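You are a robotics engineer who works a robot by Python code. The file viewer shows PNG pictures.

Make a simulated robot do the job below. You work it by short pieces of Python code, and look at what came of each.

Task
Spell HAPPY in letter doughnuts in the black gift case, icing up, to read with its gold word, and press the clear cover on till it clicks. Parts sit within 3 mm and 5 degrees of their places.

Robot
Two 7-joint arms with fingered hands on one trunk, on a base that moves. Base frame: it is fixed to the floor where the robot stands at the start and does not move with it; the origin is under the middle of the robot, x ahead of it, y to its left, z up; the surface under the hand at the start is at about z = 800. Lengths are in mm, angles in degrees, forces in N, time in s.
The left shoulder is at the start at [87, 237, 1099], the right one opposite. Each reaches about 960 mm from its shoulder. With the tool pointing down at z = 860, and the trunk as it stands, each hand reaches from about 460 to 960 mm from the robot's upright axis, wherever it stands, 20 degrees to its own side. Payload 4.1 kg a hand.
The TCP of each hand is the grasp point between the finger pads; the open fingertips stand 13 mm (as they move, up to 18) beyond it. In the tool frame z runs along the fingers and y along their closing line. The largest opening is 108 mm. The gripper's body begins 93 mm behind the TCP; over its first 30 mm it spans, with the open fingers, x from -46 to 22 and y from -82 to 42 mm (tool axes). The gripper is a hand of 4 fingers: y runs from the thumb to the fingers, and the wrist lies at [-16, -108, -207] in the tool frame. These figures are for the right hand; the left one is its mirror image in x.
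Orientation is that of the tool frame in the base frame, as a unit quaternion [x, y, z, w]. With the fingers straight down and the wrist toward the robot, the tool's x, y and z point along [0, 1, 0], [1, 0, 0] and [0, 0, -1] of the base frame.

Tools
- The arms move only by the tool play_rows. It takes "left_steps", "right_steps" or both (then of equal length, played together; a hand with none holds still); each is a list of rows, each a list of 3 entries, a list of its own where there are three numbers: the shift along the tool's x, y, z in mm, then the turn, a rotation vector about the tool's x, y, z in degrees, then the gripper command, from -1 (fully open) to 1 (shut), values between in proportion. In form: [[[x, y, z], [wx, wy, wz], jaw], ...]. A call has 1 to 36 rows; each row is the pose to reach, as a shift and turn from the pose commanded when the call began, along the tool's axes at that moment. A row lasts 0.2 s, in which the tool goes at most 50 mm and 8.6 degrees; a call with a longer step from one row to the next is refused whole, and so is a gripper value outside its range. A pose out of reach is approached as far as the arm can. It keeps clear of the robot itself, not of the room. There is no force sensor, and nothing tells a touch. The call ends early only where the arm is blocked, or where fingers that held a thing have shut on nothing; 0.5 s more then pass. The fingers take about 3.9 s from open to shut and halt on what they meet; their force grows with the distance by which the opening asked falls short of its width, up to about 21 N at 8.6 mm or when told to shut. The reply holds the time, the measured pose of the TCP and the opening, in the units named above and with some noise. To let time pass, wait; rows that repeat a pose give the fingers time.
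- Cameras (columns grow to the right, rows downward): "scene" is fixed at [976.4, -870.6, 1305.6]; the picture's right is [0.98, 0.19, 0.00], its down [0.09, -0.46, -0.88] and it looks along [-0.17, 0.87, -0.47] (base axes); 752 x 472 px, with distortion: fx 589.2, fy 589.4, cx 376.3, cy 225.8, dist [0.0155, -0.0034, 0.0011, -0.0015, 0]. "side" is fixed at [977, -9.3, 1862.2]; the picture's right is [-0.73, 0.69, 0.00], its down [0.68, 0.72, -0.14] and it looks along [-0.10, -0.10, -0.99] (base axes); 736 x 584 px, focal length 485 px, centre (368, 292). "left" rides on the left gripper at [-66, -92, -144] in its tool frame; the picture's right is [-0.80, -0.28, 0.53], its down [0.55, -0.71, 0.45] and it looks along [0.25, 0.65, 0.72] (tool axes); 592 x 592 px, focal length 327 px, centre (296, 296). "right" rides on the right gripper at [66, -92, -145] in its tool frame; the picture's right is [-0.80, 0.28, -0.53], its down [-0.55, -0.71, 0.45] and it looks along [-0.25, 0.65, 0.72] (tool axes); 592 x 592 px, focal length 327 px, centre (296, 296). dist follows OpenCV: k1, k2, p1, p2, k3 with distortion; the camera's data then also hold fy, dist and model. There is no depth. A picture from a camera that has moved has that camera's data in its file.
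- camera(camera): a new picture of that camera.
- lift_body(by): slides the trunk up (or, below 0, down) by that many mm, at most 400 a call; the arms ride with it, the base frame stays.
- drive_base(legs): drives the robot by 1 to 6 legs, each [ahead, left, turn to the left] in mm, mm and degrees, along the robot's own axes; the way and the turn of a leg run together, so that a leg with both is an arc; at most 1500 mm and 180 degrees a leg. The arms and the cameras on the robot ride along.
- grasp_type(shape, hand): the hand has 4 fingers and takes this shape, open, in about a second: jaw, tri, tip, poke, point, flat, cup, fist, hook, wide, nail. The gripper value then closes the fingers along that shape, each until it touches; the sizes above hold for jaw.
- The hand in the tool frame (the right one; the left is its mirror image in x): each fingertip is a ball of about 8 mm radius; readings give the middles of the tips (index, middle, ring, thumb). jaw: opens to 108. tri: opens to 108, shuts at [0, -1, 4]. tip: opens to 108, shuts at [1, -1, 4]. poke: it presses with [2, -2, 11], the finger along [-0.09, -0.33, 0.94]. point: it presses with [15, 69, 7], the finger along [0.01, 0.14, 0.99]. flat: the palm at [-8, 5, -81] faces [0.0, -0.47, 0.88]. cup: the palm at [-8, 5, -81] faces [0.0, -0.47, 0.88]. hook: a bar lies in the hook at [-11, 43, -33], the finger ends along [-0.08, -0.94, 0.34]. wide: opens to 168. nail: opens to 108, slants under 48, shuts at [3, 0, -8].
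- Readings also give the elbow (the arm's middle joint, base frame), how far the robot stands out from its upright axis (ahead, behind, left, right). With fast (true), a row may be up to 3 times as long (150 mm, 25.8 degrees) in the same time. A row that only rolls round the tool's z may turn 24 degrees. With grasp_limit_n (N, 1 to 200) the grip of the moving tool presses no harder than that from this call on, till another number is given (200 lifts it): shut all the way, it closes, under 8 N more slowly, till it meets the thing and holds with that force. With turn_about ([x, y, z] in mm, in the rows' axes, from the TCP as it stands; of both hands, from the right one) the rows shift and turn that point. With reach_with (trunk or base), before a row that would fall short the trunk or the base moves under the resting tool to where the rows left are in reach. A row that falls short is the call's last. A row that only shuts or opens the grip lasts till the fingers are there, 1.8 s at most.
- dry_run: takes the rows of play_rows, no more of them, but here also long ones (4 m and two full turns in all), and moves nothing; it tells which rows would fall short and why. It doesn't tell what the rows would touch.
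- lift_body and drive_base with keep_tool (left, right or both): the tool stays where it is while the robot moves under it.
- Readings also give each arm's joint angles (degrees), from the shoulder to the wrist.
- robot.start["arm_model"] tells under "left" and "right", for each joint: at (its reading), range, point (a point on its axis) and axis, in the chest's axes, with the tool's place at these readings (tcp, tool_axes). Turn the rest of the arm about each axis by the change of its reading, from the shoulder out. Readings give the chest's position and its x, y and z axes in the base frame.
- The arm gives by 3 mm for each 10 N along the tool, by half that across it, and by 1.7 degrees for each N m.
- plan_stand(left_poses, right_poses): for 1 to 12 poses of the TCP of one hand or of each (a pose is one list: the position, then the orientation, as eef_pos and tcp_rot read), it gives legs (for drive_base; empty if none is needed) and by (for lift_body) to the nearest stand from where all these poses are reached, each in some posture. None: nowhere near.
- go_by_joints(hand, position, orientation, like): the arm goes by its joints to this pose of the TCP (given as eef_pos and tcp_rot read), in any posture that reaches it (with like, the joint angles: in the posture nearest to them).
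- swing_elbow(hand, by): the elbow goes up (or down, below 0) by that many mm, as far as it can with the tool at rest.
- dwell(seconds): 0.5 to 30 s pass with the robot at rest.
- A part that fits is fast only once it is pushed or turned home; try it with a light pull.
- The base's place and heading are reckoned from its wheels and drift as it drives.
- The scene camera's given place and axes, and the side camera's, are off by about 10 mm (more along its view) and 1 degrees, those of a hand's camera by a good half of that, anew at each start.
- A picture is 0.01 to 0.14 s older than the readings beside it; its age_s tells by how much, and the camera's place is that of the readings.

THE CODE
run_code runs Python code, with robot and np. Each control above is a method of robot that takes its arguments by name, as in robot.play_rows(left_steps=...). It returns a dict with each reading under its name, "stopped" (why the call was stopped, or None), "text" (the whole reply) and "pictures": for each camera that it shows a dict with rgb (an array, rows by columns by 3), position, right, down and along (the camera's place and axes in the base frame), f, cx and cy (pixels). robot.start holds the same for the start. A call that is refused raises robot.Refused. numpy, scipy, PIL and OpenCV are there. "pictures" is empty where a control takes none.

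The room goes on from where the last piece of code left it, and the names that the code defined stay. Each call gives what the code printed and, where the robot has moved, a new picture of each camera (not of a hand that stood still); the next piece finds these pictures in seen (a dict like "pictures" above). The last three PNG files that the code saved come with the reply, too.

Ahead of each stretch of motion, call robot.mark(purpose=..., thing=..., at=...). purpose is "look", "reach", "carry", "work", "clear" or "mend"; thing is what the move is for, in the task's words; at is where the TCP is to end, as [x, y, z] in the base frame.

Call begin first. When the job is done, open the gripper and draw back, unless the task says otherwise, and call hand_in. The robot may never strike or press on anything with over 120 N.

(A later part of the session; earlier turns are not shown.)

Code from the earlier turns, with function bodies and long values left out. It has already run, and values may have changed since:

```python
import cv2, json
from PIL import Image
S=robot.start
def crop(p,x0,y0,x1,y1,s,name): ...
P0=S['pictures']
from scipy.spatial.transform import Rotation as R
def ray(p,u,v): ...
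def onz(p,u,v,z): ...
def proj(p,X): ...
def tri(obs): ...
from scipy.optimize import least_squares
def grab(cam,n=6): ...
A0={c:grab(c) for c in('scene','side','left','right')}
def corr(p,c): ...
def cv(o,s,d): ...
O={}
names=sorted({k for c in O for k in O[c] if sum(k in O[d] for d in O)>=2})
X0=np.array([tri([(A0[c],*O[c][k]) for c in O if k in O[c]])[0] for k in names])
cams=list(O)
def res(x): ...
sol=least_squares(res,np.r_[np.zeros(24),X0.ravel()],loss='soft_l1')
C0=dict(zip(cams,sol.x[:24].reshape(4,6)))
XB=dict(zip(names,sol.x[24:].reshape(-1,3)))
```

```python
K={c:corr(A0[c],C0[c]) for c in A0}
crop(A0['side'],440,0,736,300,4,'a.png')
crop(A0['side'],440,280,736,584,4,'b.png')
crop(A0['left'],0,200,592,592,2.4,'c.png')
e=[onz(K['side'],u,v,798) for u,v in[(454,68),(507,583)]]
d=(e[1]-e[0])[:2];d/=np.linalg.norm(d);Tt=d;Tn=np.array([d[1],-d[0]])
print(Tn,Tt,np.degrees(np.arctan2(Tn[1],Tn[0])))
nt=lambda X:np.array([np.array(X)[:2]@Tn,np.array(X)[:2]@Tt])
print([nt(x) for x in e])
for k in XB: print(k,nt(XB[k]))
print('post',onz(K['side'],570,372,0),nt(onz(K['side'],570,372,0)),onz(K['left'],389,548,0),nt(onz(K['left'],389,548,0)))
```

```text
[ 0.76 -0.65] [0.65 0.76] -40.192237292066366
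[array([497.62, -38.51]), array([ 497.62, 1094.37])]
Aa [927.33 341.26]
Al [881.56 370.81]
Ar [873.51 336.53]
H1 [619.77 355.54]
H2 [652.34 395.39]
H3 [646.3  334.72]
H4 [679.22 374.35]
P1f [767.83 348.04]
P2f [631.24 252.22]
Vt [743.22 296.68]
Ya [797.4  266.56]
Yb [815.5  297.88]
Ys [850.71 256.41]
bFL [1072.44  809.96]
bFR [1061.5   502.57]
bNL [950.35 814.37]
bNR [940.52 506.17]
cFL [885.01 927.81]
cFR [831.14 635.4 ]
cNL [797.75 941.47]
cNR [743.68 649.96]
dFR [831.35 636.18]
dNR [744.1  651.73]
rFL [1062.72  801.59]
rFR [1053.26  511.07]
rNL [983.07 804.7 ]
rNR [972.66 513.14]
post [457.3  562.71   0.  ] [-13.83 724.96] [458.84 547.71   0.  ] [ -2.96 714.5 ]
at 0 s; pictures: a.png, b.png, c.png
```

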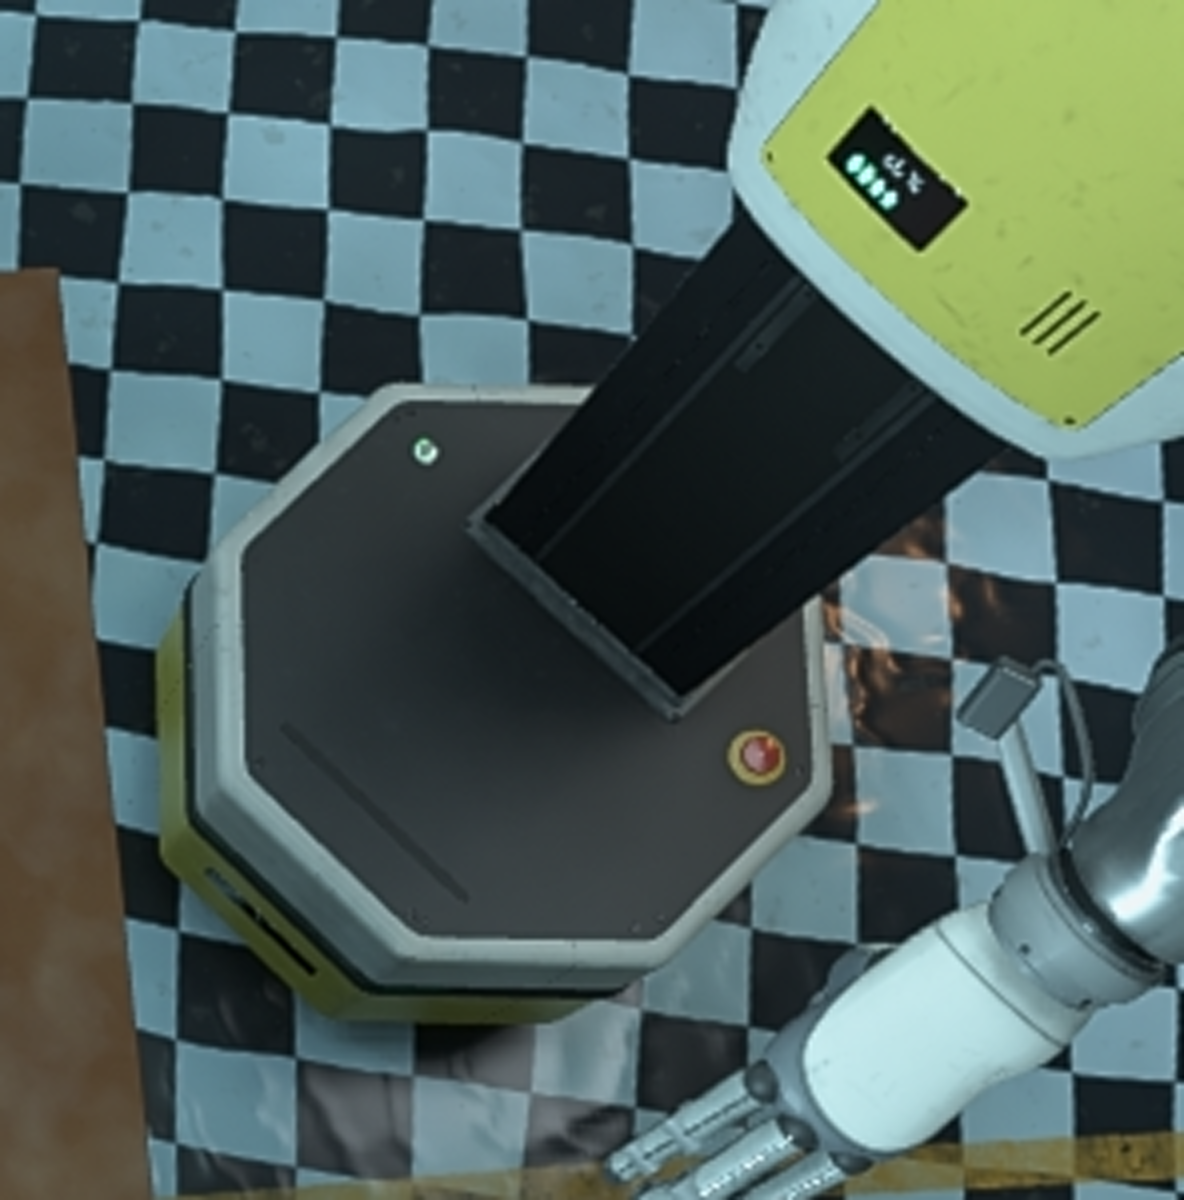

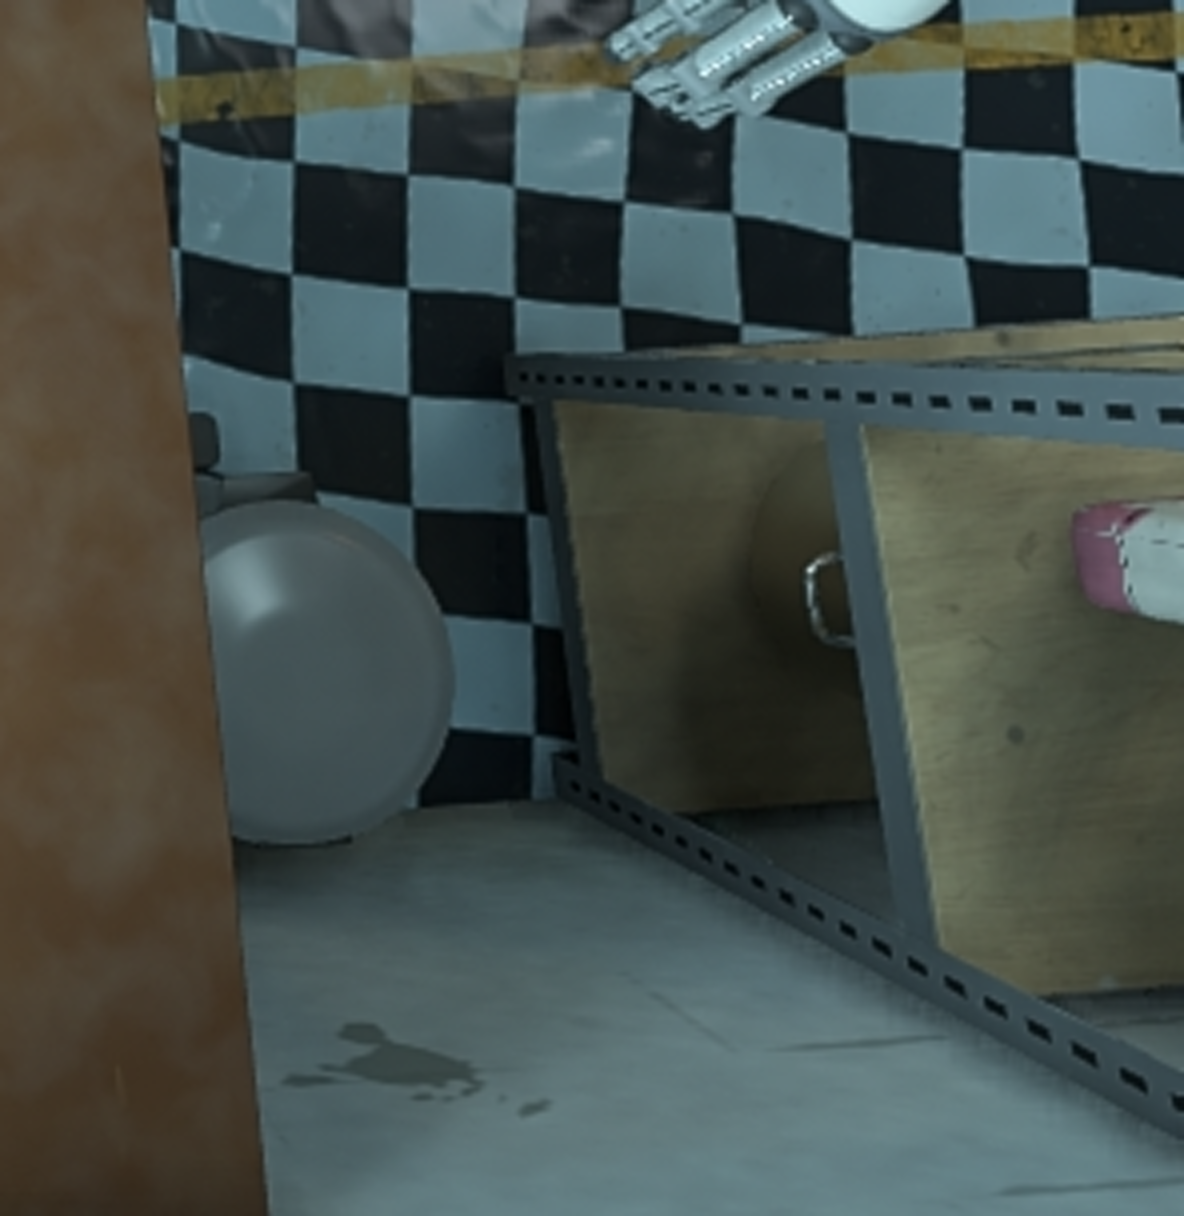

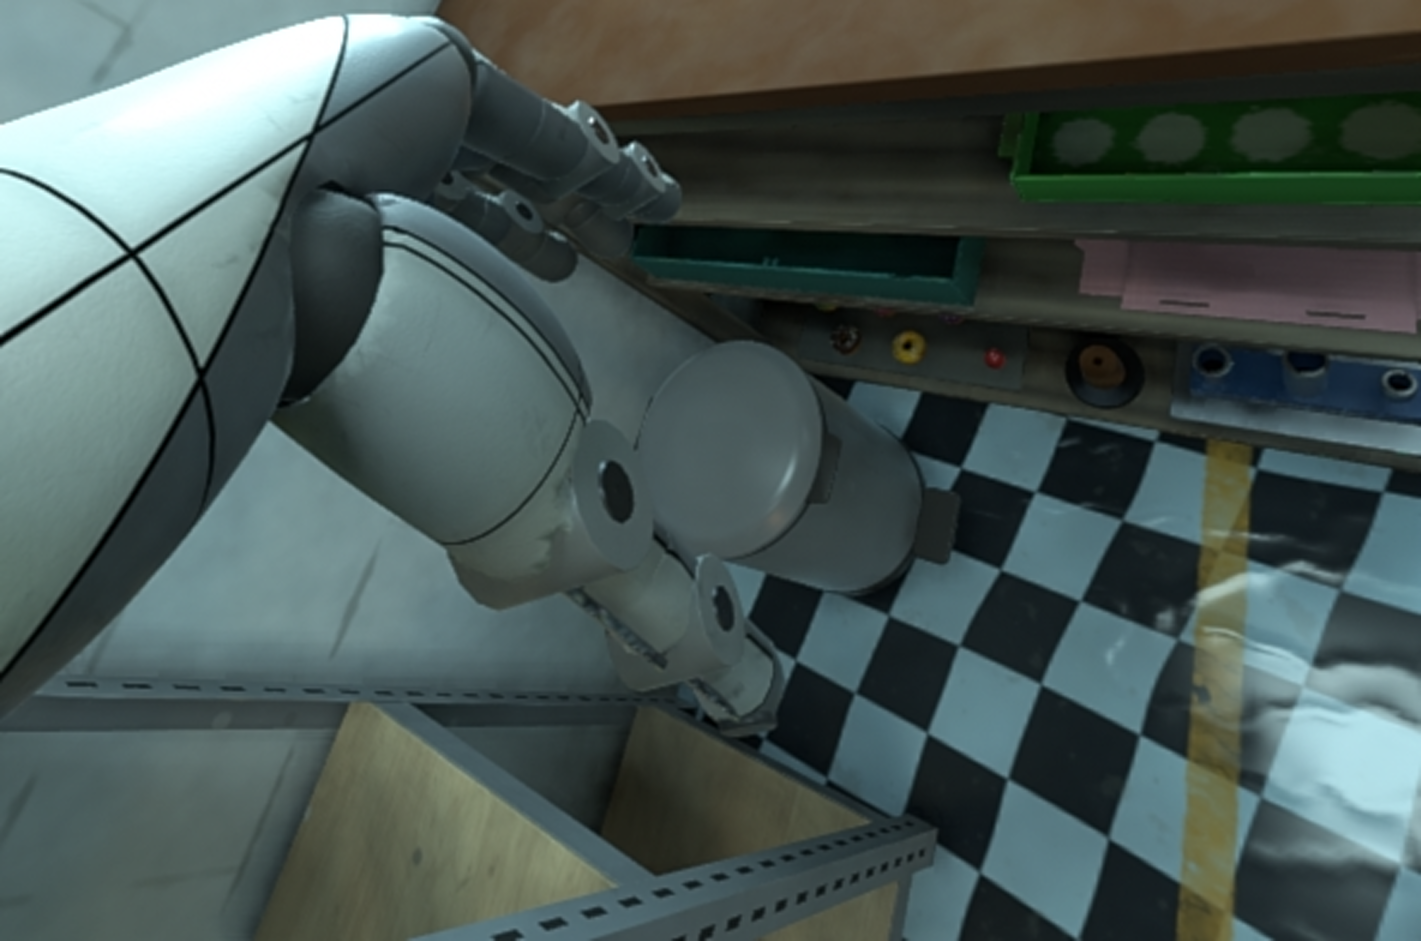

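```python
for z in(250,300,350):
    print(z,[onz(K['side'],440+u/4,v/4,z)[:2].round(0).tolist() for u,v in[(385,385),(225,545),(222,780),(400,958),(665,962),(830,795)]])
for z in (0,40): print('bottom',z,[onz(K['side'],440+u/4,v/4,z)[:2].round(0).tolist() for u,v in[(158,655),(160,855),(330,1018),(550,1022)]])
print('pedal',nt(onz(K['left'],957/2.4,200+495/2.4,20)),nt(onz(K['left'],948/2.4,200+560/2.4,20)), nt(onz(K['side'],440+215/4,280+412/4,20)))
print('tablefoot',nt(onz(K['left'],1000/2.4,200+403/2.4,0)),nt(onz(K['left'],1400/2.4,200+467/2.4,0)),nt(onz(K['left'],1400/2.4,200+467/2.4,80)))
print('post',nt(onz(K['side'],440+505/4,280+355/4,0)),nt(onz(K['side'],440+555/4,280+795/4,0)))
AM=S['arm_model']
def fk(h,q):
    m=AM[h];Rm=np.eye(3);t=np.zeros(3);pts=[];axs=[]
    for i in range(7):
        p=np.array(m['point'][i]);a=np.array(m['axis'][i]);a=a/np.linalg.norm(a)
        pts.append(Rm@p+t);axs.append(Rm@a)
        th=np.radians(q[i]-m['at'][i]);Kx=np.array([[0,-a[2],a[1]],[a[2],0,-a[0]],[-a[1],a[0],0]])
        Ri=np.eye(3)+np.sin(th)*Kx+(1-np.cos(th))*Kx@Kx
        t=Rm@(p-Ri@p)+t;Rm=Rm@Ri
    U,_,Vt=np.linalg.svd(np.array(m['tool_axes']).T)
    return Rm@np.array(m['tcp'])+t,Rm@U@Vt,np.array(pts),np.array(axs)
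for h in('left','right'):
    q=np.array(AM[h]['at'])
    for j4 in(2,10,20,30,45,60,90,144):
        q[3]=j4;p,Rm,pts,axs=fk(h,q);print(h,j4,np.linalg.norm(pts[5]-pts[1]).round(0),end='; ')
    print()
def Rtool(psi):
    c,s=np.cos(np.radians(psi)),np.sin(np.radians(psi))
    return np.array([[-s,c,0],[c,s,0],[0,0,-1.]]).T
cc=np.mean([XB[k] for k in('rFL','rFR','rNL','rNR')],0);ca=-42.1
cu=np.array([np.cos(np.radians(ca)),np.sin(np.radians(ca)),0]);cl=np.array([-cu[1],cu[0],0])
pk=[np.r_[(cc+cl*57*(2-i))[:2],818] for i in range(5)]
pose=lambda p,psi:[float(v) for v in p]+R.from_matrix(Rtool(psi)).as_quat().tolist()
for h,al in(('left',-90),('left',90),('right',90),('left',0),('right',0)):
    try:
        r=robot.plan_stand(**{h+'_poses':[pose(pk[0],ca),pose(pk[1],ca+al),pose(pk[4],ca+al),pose([731,-140,818],10)]})
        print(h,al,r['text'])
    except Exception as ex: print(h,al,ex)
```

```text
250 [[-100.0, -250.0], [110.0, -246.0], [267.0, -100.0], [272.0, 115.0], [113.0, 274.0], [-99.0, 275.0]]
300 [[-67.0, -243.0], [137.0, -238.0], [289.0, -97.0], [294.0, 111.0], [140.0, 265.0], [-65.0, 266.0]]
350 [[-33.0, -235.0], [164.0, -231.0], [311.0, -94.0], [316.0, 107.0], [167.0, 257.0], [-32.0, 257.0]]
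bottom 0 [[108.0, -249.0], [256.0, -104.0], [255.0, 126.0], [104.0, 279.0]]
bottom 40 [[127.0, -244.0], [272.0, -102.0], [271.0, 124.0], [123.0, 273.0]]
pedal [382.55 754.37] [298.29 750.22] [283.45 744.05]
tablefoot [522.81 725.73] [523.87 298.95] [503.95 304.66]
post [ -1.21 711.9 ] [   3.78 1111.25]
left 2 718.0; left 10 724.0; left 20 726.0; left 30 723.0; left 45 708.0; left 60 681.0; left 90 593.0; left 144 341.0; 
right 2 718.0; right 10 724.0; right 20 726.0; right 30 724.0; right 45 709.0; right 60 682.0; right 90 595.0; right 144 343.0; 
left -90 legs: None
by: None
left 90 legs: [[375.0, 150.0, 0.0], [0.0, 0.0, -90.0]]
by: 0.0
right 90 legs: [[375.0, 150.0, 0.0], [0.0, 0.0, 60.0]]
by: -100.0
left 0 legs: [[375.0, 150.0, 0.0], [0.0, 0.0, -60.0]]
by: 0.0
right 0 legs: [[375.0, 150.0, 0.0], [0.0, 0.0, 60.0]]
by: -100.0
at 0 s; pictures: scene, side
```

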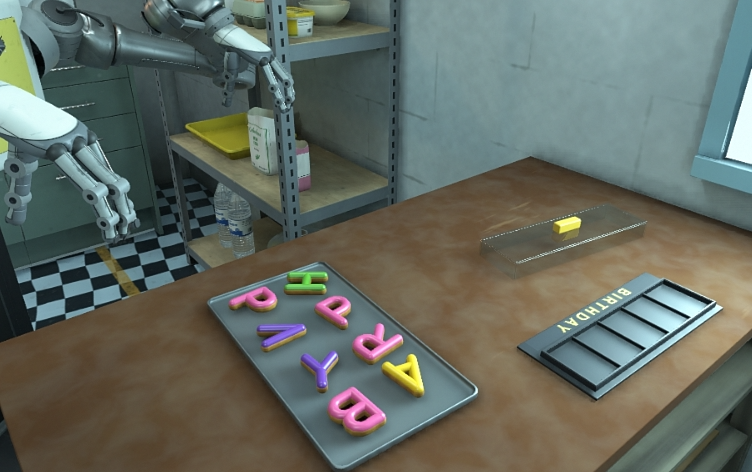

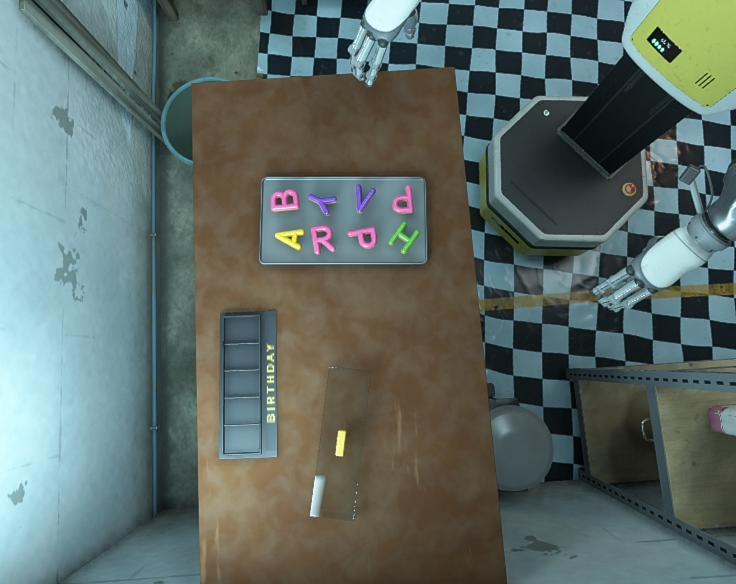

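```python
lo=np.array(AM['left']['range'])[:,0];hi=np.array(AM['left']['range'])[:,1]
def ik(h,p,Rm,q0,it=60,ns=0.15):
    q=np.array(q0,float);mid=(lo+hi)/2;hr=(hi-lo)/2
    for k in range(it):
        pp,RR,pts,axs=fk(h,q)
        e=np.r_[(p-pp)/300,R.from_matrix(Rm@RR.T).as_rotvec()]
        J=np.vstack([np.cross(axs,pp-pts).T/300,axs.T])
        Ji=J.T@np.linalg.inv(J@J.T+1e-4*np.eye(6))
        g=-((q-mid)/hr)**5*ns*(k<it-6)
        dq=Ji@e+(np.eye(7)-Ji@J)@g
        dq*=min(1,0.3/np.abs(dq).max()) if np.abs(dq).max()>0 else 1
        q=np.clip(q+np.degrees(dq),np.maximum(lo,[-999,-999,-999,20,-999,-999,-999]),hi)
    pp,RR,pts,axs=fk(h,q)
    return q,np.linalg.norm(p-pp)+np.degrees(R.from_matrix(Rm@RR.T).magnitude())*3,pts
def inchest(st,p,Rm):
    x,y,hd,lift=st;Rz=R.from_euler('z',hd,degrees=True).as_matrix()
    return Rz.T@(np.array(p)-[x,y,1090+lift])-[3,0,0],Rz.T@Rm
Lp=dict(H=[731.6,-140.3],A=[913.6,-317],P1=[799,-202],P2=[673.5,-204.7],Y=[806.7,-329])
kn=np.mean([XB[k] for k in('cFL','cFR','cNL','cNR')],0)
tasks=[('H',Lp['H'],10),('H>',pk[0],-42),('A',Lp['A'],36),('A>',pk[1],48),('P1',Lp['P1'],-123),('P1>',pk[2],48),('P2',Lp['P2'],-36),('P2>',pk[3],-132),('Y-',Lp['Y'],20),('Y->',pk[4],-132),('Y+',Lp['Y'],-160),('Y+>',pk[4],48),('kn',kn,-50)]
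def evalst(st,verbose=False):
    out=[]
    for nm,p,psi in tasks:
        q=np.array(AM['left']['at']);m=99
        for f,z in((0,900),(.5,900),(1,880),(1,815)):
            q,e,pts=ik('left',*inchest(st,[p[0],p[1],z],Rtool(-55+(psi+55)*f)),q,it=25)
            if f==1: m=min(m,np.minimum(q-np.maximum(lo,[-999,-999,-999,20,-999,-999,-999]),hi-q).min() if e<1 else -e)
        out.append(f'{nm}:{m:.0f}')
        if verbose: print(nm,q.round(0),'elbow z',(pts[3][2]+1090+st[3]).round(0))
    return ' '.join(out)
import time;t0=time.time()
for t in(410,):
  for hd in(-55,-65,-75,-85):
    for lift in(0,80,160):
        xy=185*Tn+t*Tt;print(t,hd,lift,evalst([*xy,hd,lift]))
print(time.time()-t0)
```

```text
410 -55 0 H:-52 H>:48 A:12 A>:2 P1:17 P1>:1 P2:8 P2>:22 Y-:14 Y->:28 Y+:41 Y+>:1 kn:20
410 -55 80 H:-47 H>:53 A:5 A>:5 P1:19 P1>:2 P2:11 P2>:2 Y-:11 Y->:16 Y+:46 Y+>:0 kn:22
410 -55 160 H:-39 H>:48 A:-34 A>:9 P1:25 P1>:8 P2:5 P2>:-26 Y-:-12 Y->:-18 Y+:48 Y+>:1 kn:28
410 -65 0 H:-75 H>:51 A:8 A>:3 P1:9 P1>:3 P2:0 P2>:27 Y-:7 Y->:30 Y+:44 Y+>:4 kn:17
410 -65 80 H:-75 H>:55 A:8 A>:1 P1:12 P1>:-3 P2:4 P2>:31 Y-:6 Y->:35 Y+:50 Y+>:-12 kn:20
410 -65 160 H:-73 H>:55 A:-36 A>:8 P1:18 P1>:4 P2:1 P2>:14 Y-:0 Y->:23 Y+:55 Y+>:1 kn:25
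410 -75 0 H:-75 H>:48 A:3 A>:5 P1:3 P1>:4 P2:-78 P2>:27 Y-:1 Y->:31 Y+:40 Y+>:4 kn:15
410 -75 80 H:-102 H>:53 A:2 A>:3 P1:6 P1>:2 P2:-33 P2>:32 Y-:0 Y->:36 Y+:42 Y+>:1 kn:18
410 -75 160 H:-103 H>:58 A:-1 A>:5 P1:13 P1>:1 P2:-2 P2>:30 Y-:3 Y->:37 Y+:46 Y+>:-28 kn:23
410 -85 0 H:-107 H>:39 A:-1 A>:11 P1:1 P1>:8 P2:-157 P2>:27 Y-:-11 Y->:31 Y+:33 Y+>:4 kn:16
410 -85 80 H:-95 H>:45 A:-4 A>:1 P1:3 P1>:4 P2:-105 P2>:31 Y-:-11 Y->:36 Y+:34 Y+>:4 kn:18
410 -85 160 H:1 H>:47 A:2 A>:4 P1:10 P1>:-2 P2:-11 P2>:36 Y-:0 Y->:41 Y+:39 Y+>:-23 kn:24
3.4925389289855957
at 0 s; pictures: none, as the robot has not moved
```

```python
def yawrange(st,p,z=815,verbose=False):
    q0=np.array(AM['left']['at'])
    q0,e,_=ik('left',*inchest(st,[p[0],p[1],z],Rtool(-70)),q0)
    ok=[]
    for sg in(-1,1):
        q=q0.copy()
        for psi in np.arange(-70,-70+sg*230,sg*10):
            q,e,pts=ik('left',*inchest(st,[p[0],p[1],z],Rtool(psi)),q,it=20)
            m=np.minimum(q-lo,hi-q).min();ez=pts[3][2]+1090+st[3]
            if verbose: print(psi,q.round(0),round(e,1),round(ez))
            if e<1 and m>1.5 and ez>880: ok.append(psi)
            elif ok and abs(psi+70)>50: break
    return (int(min(ok)),int(max(ok))) if ok else None
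for n,t,hd,lift in[(185,410,-55,0),(185,410,-55,60),(185,410,-60,0),(185,410,-60,60),(160,400,-65,0),(185,410,-50,0),(185,410,-50,-60),(150,360,-75,0)]:
    st=[*(n*Tn+t*Tt),hd,lift]
    print(n,t,hd,lift,{k:yawrange(st,p) for k,p in list(Lp.items())+[(i+1,pk[i]) for i in range(5)]})
st=[*(185*Tn+410*Tt),-57,0]
yawrange(st,pk[2],verbose=True);yawrange(st,Lp['H'],verbose=True)
```

```text
185 410 -55 0 {'H': (-290, -10), 'A': (-200, 70), 'P1': (-290, 10), 'P2': (-290, -10), 'Y': (-240, 50), 1: (-110, 70), 2: (-120, 70), 3: (-130, 70), 4: (-140, 70), 5: (-140, 60)}
185 410 -55 60 {'H': (-290, -10), 'A': (-190, 80), 'P1': (-290, 10), 'P2': (-290, -10), 'Y': (-240, 40), 1: (-100, 70), 2: (-110, 70), 3: (-120, 70), 4: (-130, 60), 5: (-130, 60)}
185 410 -60 0 {'H': (-290, -130), 'A': (-220, 60), 'P1': (-290, 0), 'P2': (-290, -20), 'Y': (-290, 40), 1: (-110, 80), 2: (-130, 80), 3: (-140, 80), 4: (-140, 80), 5: (-150, 80)}
185 410 -60 60 {'H': (-290, -10), 'A': (-220, 50), 'P1': (-290, 0), 'P2': (-290, -20), 'Y': (-290, 30), 1: (-110, 70), 2: (-120, 80), 3: (-130, 80), 4: (-140, 80), 5: (-140, 70)}
160 400 -65 0 {'H': (-290, -130), 'A': (-220, 60), 'P1': (-290, 10), 'P2': (-290, -20), 'Y': (-290, 30), 1: (-100, 70), 2: (-120, 80), 3: (-130, 80), 4: (-140, 80), 5: (-140, 70)}
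185 410 -50 0 {'H': (-290, -10), 'A': (-180, 70), 'P1': (-290, 10), 'P2': (-290, -10), 'Y': (-210, 60), 1: (-100, 60), 2: (-110, 60), 3: (-120, 60), 4: (-130, 60), 5: (-130, 50)}
185 410 -50 -60 {'H': (-290, -10), 'A': (-180, 70), 'P1': (-290, 20), 'P2': (-290, 0), 'Y': (-210, 60), 1: (-100, 60), 2: (-110, 70), 3: (-120, 60), 4: (-130, 60), 5: (-130, 50)}
150 360 -75 0 {'H': (-290, -150), 'A': (-270, 40), 'P1': (-290, -90), 'P2': (-290, -140), 'Y': (-290, 20), 1: (-90, 80), 2: (-110, 80), 3: (-120, 90), 4: (-140, 90), 5: (-150, 90)}
-70 [ 40.  63. -32.  85.  67. -60.   9.] 0.0 987
-80 [ 42.  64. -33.  81.  76. -60.  -6.] 0.0 997
-90 [ 45.  63. -33.  76.  85. -62. -21.] 0.0 1003
-100 [ 48.  61. -32.  70.  92. -67. -36.] 0.0 1007
-110 [ 51.  59. -32.  62.  96. -74. -50.] 0.0 1013
-120 [ 56.  56. -33.  53.  99. -81. -63.] 0.0 1022
-130 [ 62.  52. -35.  40. 100. -88. -77.] 0.0 1038
-140 [ 64.  49. -30.  34.  94. -97. -88.] 14.4 1043
-70 [ 40.  63. -32.  85.  67. -60.   9.] 0.0 987
-60 [ 40.  63. -34.  88.  58. -61.  24.] 0.0 986
-50 [ 40.  63. -36.  90.  51. -63.  38.] 0.0 985
-40 [ 41.  63. -39.  91.  45. -68.  51.] 0.0 985
-30 [ 43.  62. -42.  91.  41. -73.  63.] 0.0 987
-20 [ 45.  61. -45.  91.  39. -78.  73.] 0.0 991
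-10 [ 48.  61. -49.  89.  38. -83.  84.] 0.0 999
0 [ 52.  60. -54.  87.  40. -88.  93.] 0.0 1009
10 [ 56.  59. -59.  85.  43. -93. 103.] 0.0 1022
20 [ 61.  58. -65.  81.  48. -96. 112.] 0.0 1037
30 [ 66.  56. -71.  77.  54. -99. 121.] 0.0 1053
40 [  70.   54.  -78.   72.   61. -100.  129.] 0.0 1069
50 [  75.   52.  -84.   66.   69. -101.  136.] 0.0 1083
60 [  78.   48.  -90.   58.   77. -102.  142.] 0.0 1092
70 [  80.   44.  -94.   48.   85. -103.  145.] 0.0 1092
80 [  80.   36.  -95.   30.   89. -105.  144.] 0.0 1073
90 [  80.   40.  -92.   37.   92. -110.  157.] 21.3 1085
-70 [ 58.  52. -80. 144.  26. -92.  93.] 39.1 995
-80 [ 59.  56. -81. 144.  27. -82.  84.] 37.4 1013
-90 [ 60.  59. -81. 144.  29. -72.  75.] 29.1 1028
-100 [ 61.  62. -82. 144.  33. -63.  64.] 15.3 1044
-110 [ 63.  64. -82. 144.  39. -54.  53.] 0.0 1059
-120 [ 65.  66. -83. 142.  47. -47.  40.] 0.0 1075
-130 [ 68.  66. -84. 140.  58. -42.  24.] 0.0 1090
-140 [ 71.  66. -84. 138.  72. -39.   7.] 0.0 1103
-150 [ 73.  65. -83. 135.  87. -41. -11.] 0.0 1109
-160 [ 73.  63. -79. 131.  99. -45. -28.] 0.0 1104
-170 [ 71.  60. -74. 127. 107. -53. -41.] 0.0 1091
-180 [ 69.  57. -70. 124. 111. -61. -51.] 0.0 1076
-190 [ 69.  54. -68. 120. 115. -69. -60.] 0.0 1064
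-200 [ 69.  51. -67. 117. 117. -75. -69.] 0.0 1059
-210 [ 71.  49. -68. 115. 119. -81. -77.] 0.0 1061
-220 [ 73.  47. -70. 113. 121. -85. -85.] 0.0 1069
-230 [ 77.  45. -74. 111. 122. -88. -93.] 0.0 1083
-240 [  80.   43.  -78.  111.  123.  -91. -101.] 0.0 1098
-250 [  84.   41.  -82.  110.  123.  -92. -109.] 0.0 1115
-260 [  87.   39.  -85.  111.  123.  -94. -117.] 0.0 1131
-270 [  90.   37.  -89.  112.  122.  -95. -125.] 0.0 1146
-280 [  93.   36.  -92.  113.  120.  -95. -132.] 0.0 1159
-290 [  96.   34.  -95.  115.  117.  -95. -138.] 0.0 1171
-70 [ 58.  52. -80. 144.  26. -92.  93.] 39.1 995
-60 [  61.   49.  -83.  144.   28. -100.  105.] 37.0 1002
-50 [  67.   47.  -87.  144.   32. -105.  118.] 32.4 1023
-40 [  74.   45.  -93.  144.   40. -107.  134.] 25.1 1059
-30 [  82.   42.  -98.  144.   49. -107.  149.] 13.0 1099
-20 [  89.   40. -101.  143.   59. -105.  161.] 0.0 1133
-10 [  94.   37. -102.  141.   68. -102.  172.] 0.0 1160
at 0 s; pictures: none, as the robot has not moved
```

```python
im=A0['scene']['rgb'][0:160,100:340].copy();im=cv2.resize(im,None,fx=5,fy=5,interpolation=cv2.INTER_CUBIC)
im=(255*(im/255.)**0.7).astype(np.uint8)
el=np.array(S['left_elbow'])
for X,c in[(el,(255,0,0)),(np.r_[712*Tt,el[2]],(0,255,0))]+[(el+60*np.array([np.cos(a),np.sin(a),0]),(255,255,0)) for a in np.arange(0,6.28,.2)]:
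    u,v=proj(K['scene'],X)[0];cv2.circle(im,(int((u-100)*5),int(v*5)),3,c,-1)
Image.fromarray(im).save('a.png')
for n,t,hd,lift in[(186,430,-57,0),(186,430,-60,0),(186,440,-58,0),(186,440,-58,40)]:
    st=[*(n*Tn+t*Tt),hd,lift]
    print(n,t,hd,lift,{k:yawrange(st,p) for k,p in list(Lp.items())+[(i+1,pk[i]) for i in range(5)]})
tasks[0]=('H',Lp['H'],-170)
print(evalst([*(186*Tn+435*Tt),-58,0],True))
```

```text
186 430 -57 0 {'H': (-290, -20), 'A': (-200, 70), 'P1': (-290, 0), 'P2': (-290, -10), 'Y': (-240, 50), 1: (-110, 80), 2: (-130, 80), 3: (-130, 80), 4: (-140, 70), 5: (-140, 70)}
186 430 -60 0 {'H': (-290, -130), 'A': (-220, 60), 'P1': (-290, 0), 'P2': (-290, -20), 'Y': (-290, 40), 1: (-120, 80), 2: (-130, 80), 3: (-140, 80), 4: (-150, 80), 5: (-150, 70)}
186 440 -58 0 {'H': (-290, -20), 'A': (-200, 70), 'P1': (-290, 0), 'P2': (-290, -10), 'Y': (-240, 50), 1: (-120, 80), 2: (-130, 80), 3: (-140, 80), 4: (-140, 70), 5: (-150, 70)}
186 440 -58 40 {'H': (-290, -20), 'A': (-200, 70), 'P1': (-290, 0), 'P2': (-290, -10), 'Y': (-240, 40), 1: (-120, 70), 2: (-130, 80), 3: (-130, 70), 4: (-140, 70), 5: (-140, 60)}
H [ 72.  58. -76. 126. 105. -52. -38.] elbow z 1092.0
H> [ 34.  69. -32.  87.  53. -61.  39.] elbow z 999.0
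A [  97.   25. -108.   75.   96.  -95.  158.] elbow z 1160.0
A> [  68.   56.  -73.   68.   61. -103.  131.] elbow z 1060.0
P1 [ 63.  61. -72. 126.  67. -47.  18.] elbow z 1056.0
P1> [  74.   52.  -82.   68.   68. -103.  137.] elbow z 1078.0
P2 [  95.   29. -102.  132.   57.  -96.  149.] elbow z 1151.0
P2> [ 61.  52. -39.  51. 102. -83. -68.] elbow z 1029.0
Y- [ 102.   20. -109.   85.   94.  -91.  159.] elbow z 1181.0
Y-> [ 62.  49. -41.  55. 101. -80. -63.] elbow z 1025.0
Y+ [ 69.  36. -58.  83. 104. -71. -49.] elbow z 1024.0
Y+> [  81.   40.  -89.   61.   76. -103.  142.] elbow z 1089.0
kn [-14.  78.   3. 125.  50. -60.  45.] elbow z 1013.0
H:17 H>:47 A:12 A>:2 P1:16 P1>:2 P2:9 P2>:27 Y-:13 Y->:31 Y+:42 Y+>:2 kn:17
at 0 s; pictures: a.png
```

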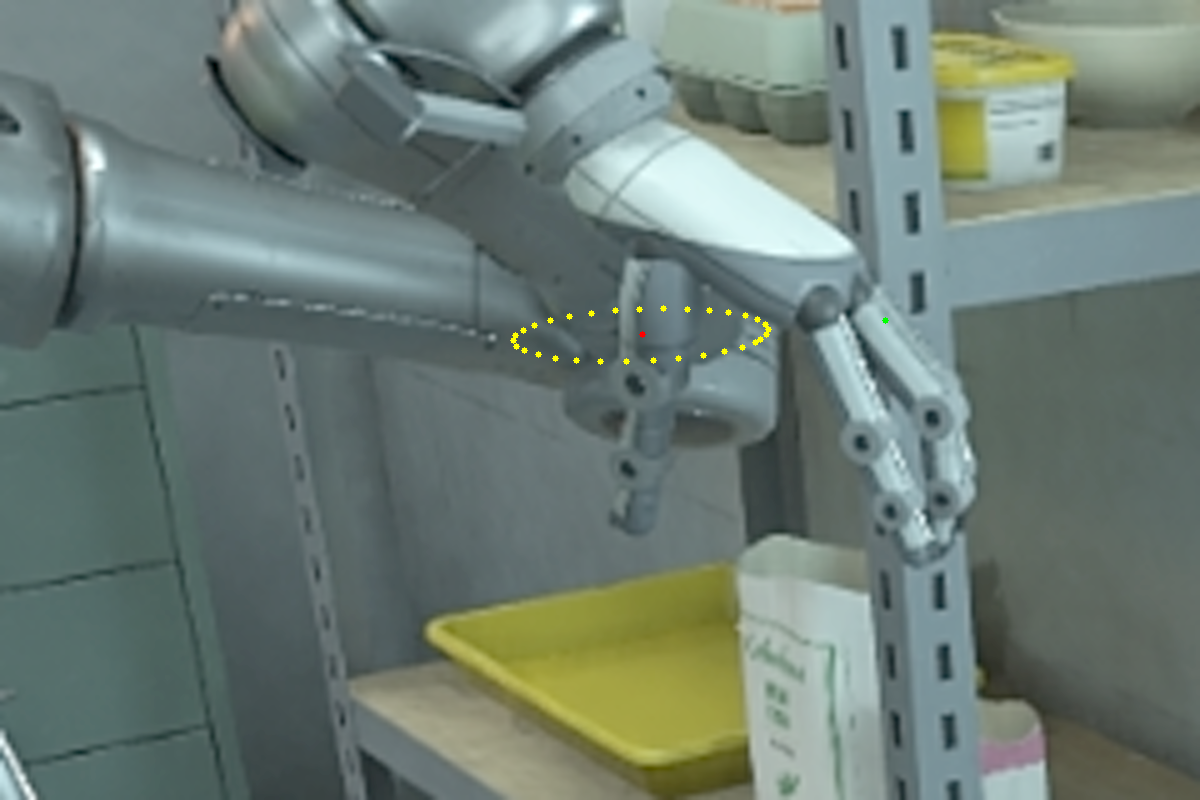

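```python
goal=186*Tn+435*Tt;print(goal)
Rz=lambda a:R.from_euler('z',a,degrees=True).as_matrix()
at=np.r_[goal,0]+Rz(-58)@np.array(S['left_eef_pos'])
robot.mark(purpose='reach',thing='letter doughnuts',at=at.round(0).tolist())
r=robot.drive_base(legs=[[130,-50,-58]]);print(r['text'])
```

```text
[422.81 212.25]
t: 3.1
left_eef_pos: [533.6, -446.1, 984.0]
left_tcp_rot: [0.962, 0.273, 0.001, -0.001]
left_grip_width: 107.8
left_shape: jaw
left_fingertips: [[-9.3, 61.1, 4.0], [10.1, 62.1, 3.8], [28.2, 62.3, -0.4], [6.7, -60.6, 1.4]]
left_joint angles: [51.5, 52.5, -28.0, 144.3, 56.8, -115.4, 75.2]
left_elbow: [690.5, -147.6, 988.5]
right_eef_pos: [55.2, -776.5, 1023.6]
right_tcp_rot: [0.962, 0.272, 0.0, 0.0]
right_grip_width: 108.2
right_shape: jaw
right_fingertips: [[9.3, 61.1, 4.1], [-10.2, 62.2, 3.8], [-27.9, 61.5, 0.2], [-6.5, -60.2, 1.6]]
right_joint angles: [37.3, 55.6, 4.1, 130.0, 60.5, -115.1, 41.9]
right_elbow: [-214.4, -630.5, 956.9]
trunk travel left (down, up): [-598.0, 342.0]
robot x, y, heading: [86.7, -104.6, -58.5]
stands out: [638.0, 289.0, 571.0, 617.0]
chest position: [87.7, -107.1, 1089.7]
chest axes: [[0.5249, -0.8511, -0.0034], [0.8511, 0.5249, 0.0001], [0.0017, -0.0029, 1.0]]
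at 3 s; pictures: scene, right, left, side
```

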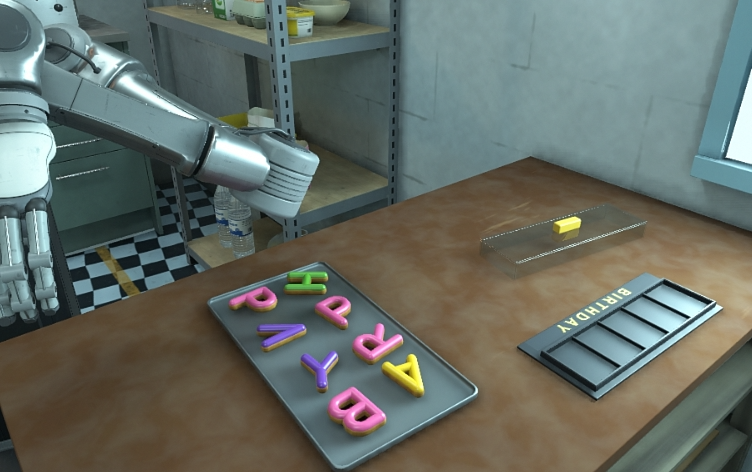

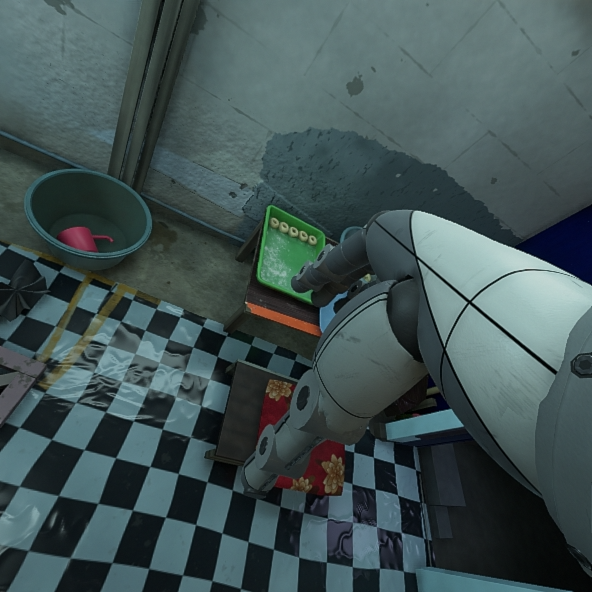

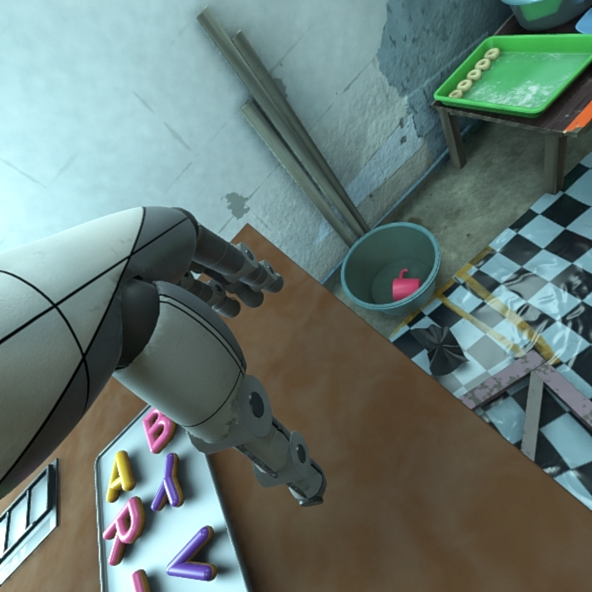

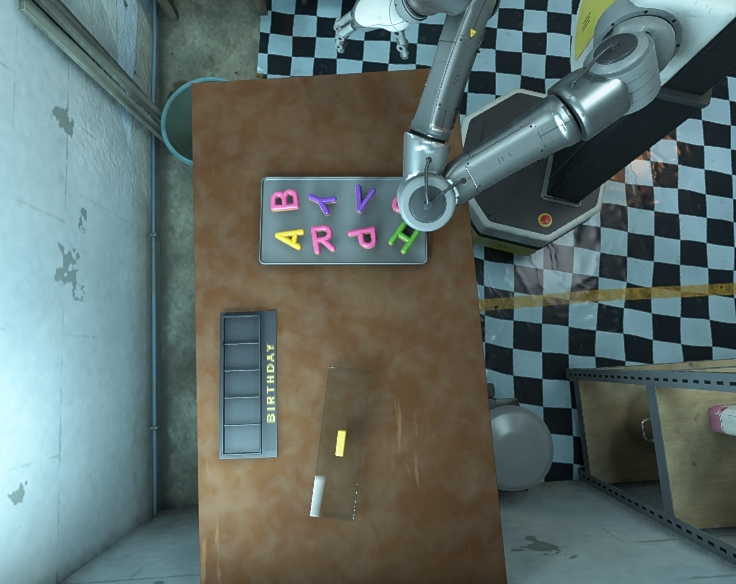

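```python
A1={c:grab(c,4) for c in('scene','side','left')};R1=r
def blob(p,u,v,w=9):
    im=p['rgb'][v-w:v+w,u-w:u+w].astype(float);m=np.clip(im[...,0]-im[...,2]-10,0,20)
    yy,xx=np.mgrid[v-w:v+w,u-w:u+w];return (m*xx).sum()/m.sum()+.5,(m*yy).sum()/m.sum()+.5
b0=onz(K['side'],*blob(A0['side'],629,189),255);b1=onz(K['side'],*blob(A1['side'],545,220),255)
x,y,hd=r['robot x, y, heading'];bias=np.array([2,12,0])
print(b0,b1-bias,np.array([x,y,0])+Rz(hd)@(b0-bias))
q=corr(A1['left'],C0['left'])
im=cv2.resize(q['rgb'][392:,:260],None,fx=5,fy=5,interpolation=cv2.INTER_CUBIC)
for k in XB:
    u,v=proj(q,XB[k])[0];cv2.circle(im,(int(u*5),int((v-392)*5)),4,(255,0,0),-1)
Image.fromarray(im).save('a.png')
leg=Rz(-hd)@np.r_[goal-[x,y],0];print(leg)
```

```text
[-76.23 208.28 255.  ] [210.54  67.44 255.  ] [213.18  64.65 255.  ]
[-94.54 452.14   0.  ]
at 3 s; pictures: a.png
```

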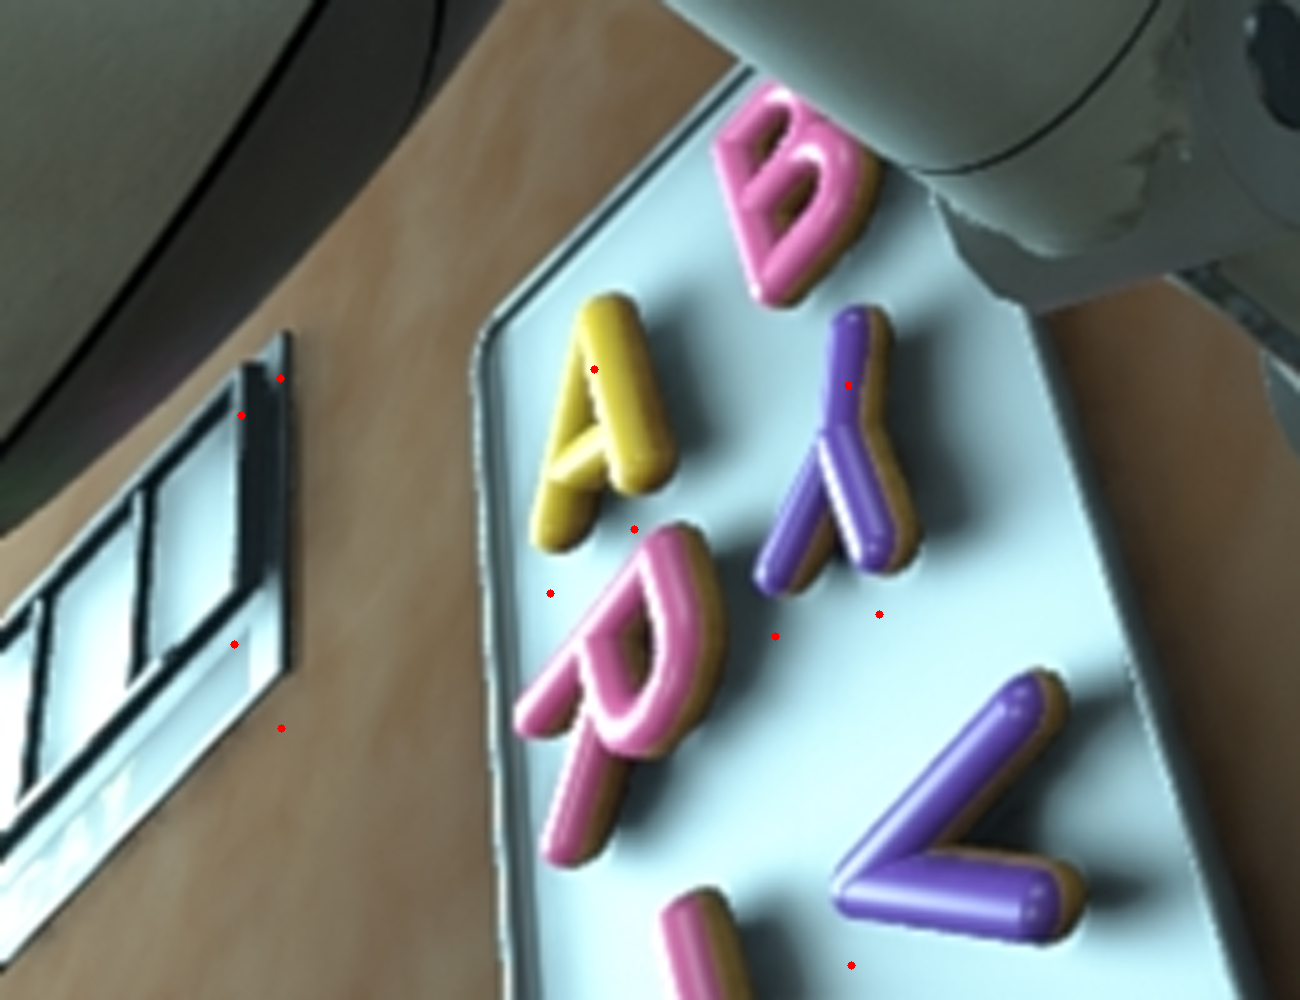

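```python
goal=187*Tn+425*Tt
leg=Rz(-hd)@np.r_[goal-[x,y],0]
robot.mark(purpose='reach',thing='letter doughnuts',at=(np.r_[goal,0]+Rz(hd)@np.array(S['left_eef_pos'])).round(0).tolist())
r=robot.drive_base(legs=[[float(leg[0]),float(leg[1]),0]]);print(r['text'])
A2={c:grab(c,6) for c in('scene','side','left')};R2=r
```

```text
t: 6.2
left_eef_pos: [858.4, -141.6, 981.9]
left_tcp_rot: [0.963, 0.271, 0.0, -0.001]
left_grip_width: 107.8
left_shape: jaw
left_fingertips: [[-9.3, 61.1, 4.0], [10.1, 62.1, 3.8], [28.2, 62.3, -0.4], [6.7, -60.6, 1.4]]
left_joint angles: [51.5, 52.5, -28.0, 144.3, 56.8, -115.4, 75.2]
left_elbow: [1014.4, 151.6, 990.5]
right_eef_pos: [378.8, -472.4, 1023.7]
right_tcp_rot: [0.963, 0.271, -0.001, 0.0]
right_grip_width: 108.2
right_shape: jaw
right_fingertips: [[9.3, 61.1, 4.1], [-10.2, 62.2, 3.8], [-27.9, 61.5, 0.2], [-6.5, -60.2, 1.6]]
right_joint angles: [37.3, 55.7, 4.1, 130.0, 60.5, -115.1, 41.8]
right_elbow: [110.7, -328.1, 958.2]
trunk travel left (down, up): [-598.0, 342.0]
robot x, y, heading: [412.3, 199.8, -58.6]
stands out: [638.0, 289.0, 571.0, 617.0]
chest position: [413.8, 197.2, 1091.1]
chest axes: [[0.5227, -0.8525, -0.0035], [0.8525, 0.5228, 0.0], [0.0019, -0.003, 1.0]]
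at 6 s; pictures: scene, right, left, side
```

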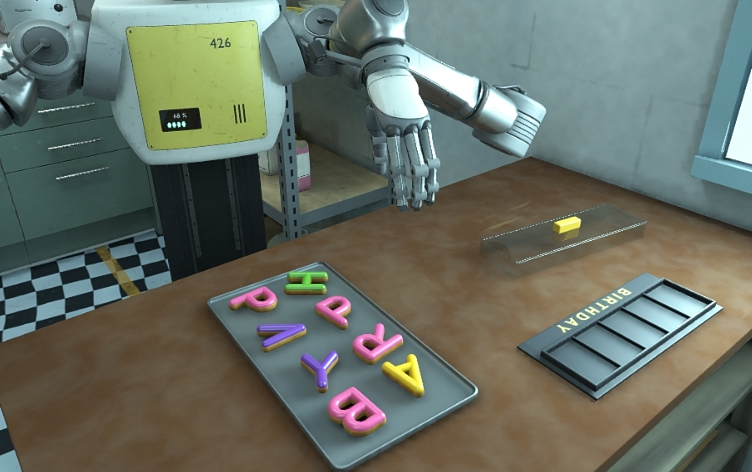

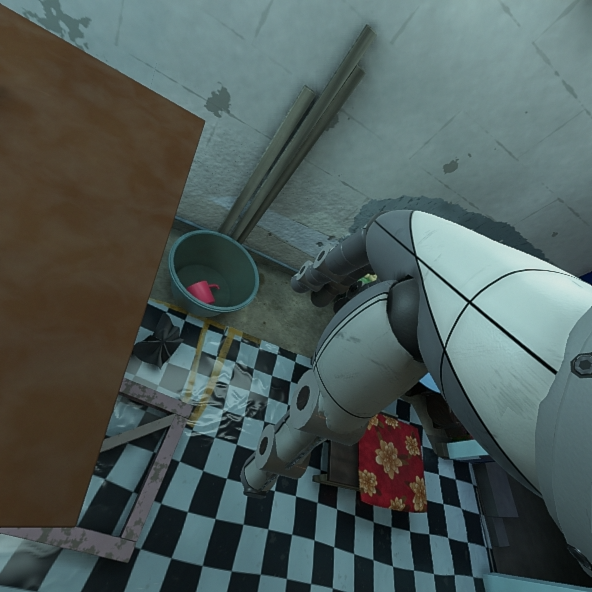

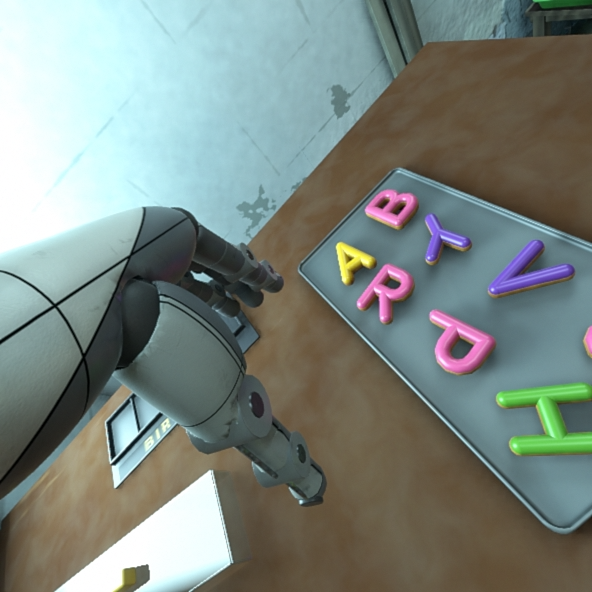

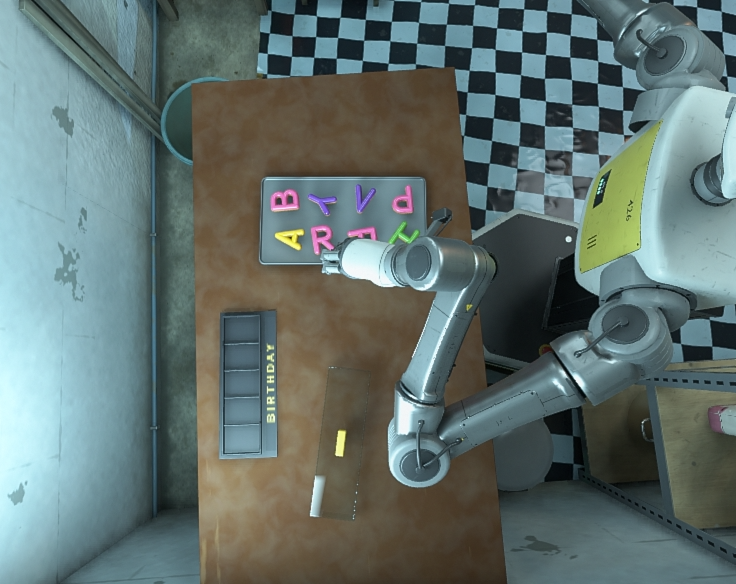

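```python
robot.mark(purpose='reach',thing='letter doughnut H',at=[732,-140,816])
r=robot.grasp_type(shape='tip',hand='left');print(r['text'])
rs=[robot.camera(camera='left') for i in range(8)]
print(rs[0].keys())
print(np.array([q['pictures']['left']['position'] for q in rs]))
if 'left_eef_pos' in rs[0]: print(np.array([q['left_eef_pos'] for q in rs]))
A3={c:grab(c,8) for c in('scene','side','left')}
crop(A3['left'],400,200,592,470,5,'a.png')
crop(A3['left'],160,200,350,520,4,'b.png')
crop(A3['scene'],350,100,460,230,8,'c.png')
```

```text
t: 7.0
left_eef_pos: [857.9, -142.1, 981.9]
left_tcp_rot: [0.963, 0.271, 0.001, -0.001]
left_grip_width: 100.9
left_shape: tip
left_fingertips: [[-1.3, 60.4, 2.3], [9.0, -2.2, -49.4], [28.2, -7.9, -53.7], [6.7, -60.6, 1.4]]
left_joint angles: [51.5, 52.5, -28.0, 144.3, 56.8, -115.4, 75.2]
left_elbow: [1015.0, 152.5, 990.1]
right_eef_pos: [378.3, -472.8, 1023.4]
right_tcp_rot: [0.963, 0.271, 0.0, 0.0]
right_grip_width: 108.2
right_shape: jaw
right_fingertips: [[9.3, 61.1, 4.1], [-10.2, 62.2, 3.8], [-27.9, 61.5, 0.2], [-6.5, -60.2, 1.6]]
right_joint angles: [37.3, 55.6, 4.1, 130.0, 60.5, -115.1, 41.8]
right_elbow: [110.7, -328.1, 958.2]
trunk travel left (down, up): [-598.0, 342.0]
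robot x, y, heading: [412.2, 199.7, -58.6]
stands out: [638.0, 289.0, 570.0, 617.0]
chest position: [413.3, 196.7, 1091.1]
chest axes: [[0.5226, -0.8526, -0.0036], [0.8526, 0.5226, 0.0005], [0.0015, -0.0033, 1.0]]
dict_keys(['stopped', 'text', 'taken', 'pictures'])
[[ 752.9  -98.7 1127.2]
 [ 752.9  -98.7 1127.2]
 [ 752.9  -98.7 1127.2]
 [ 752.9  -98.7 1127.2]
 [ 752.9  -98.7 1127.2]
 [ 752.9  -98.7 1127.2]
 [ 752.9  -98.7 1127.2]
 [ 752.9  -98.7 1127.2]]
at 8 s; pictures: scene, left, side, a.png, b.png, c.png
```

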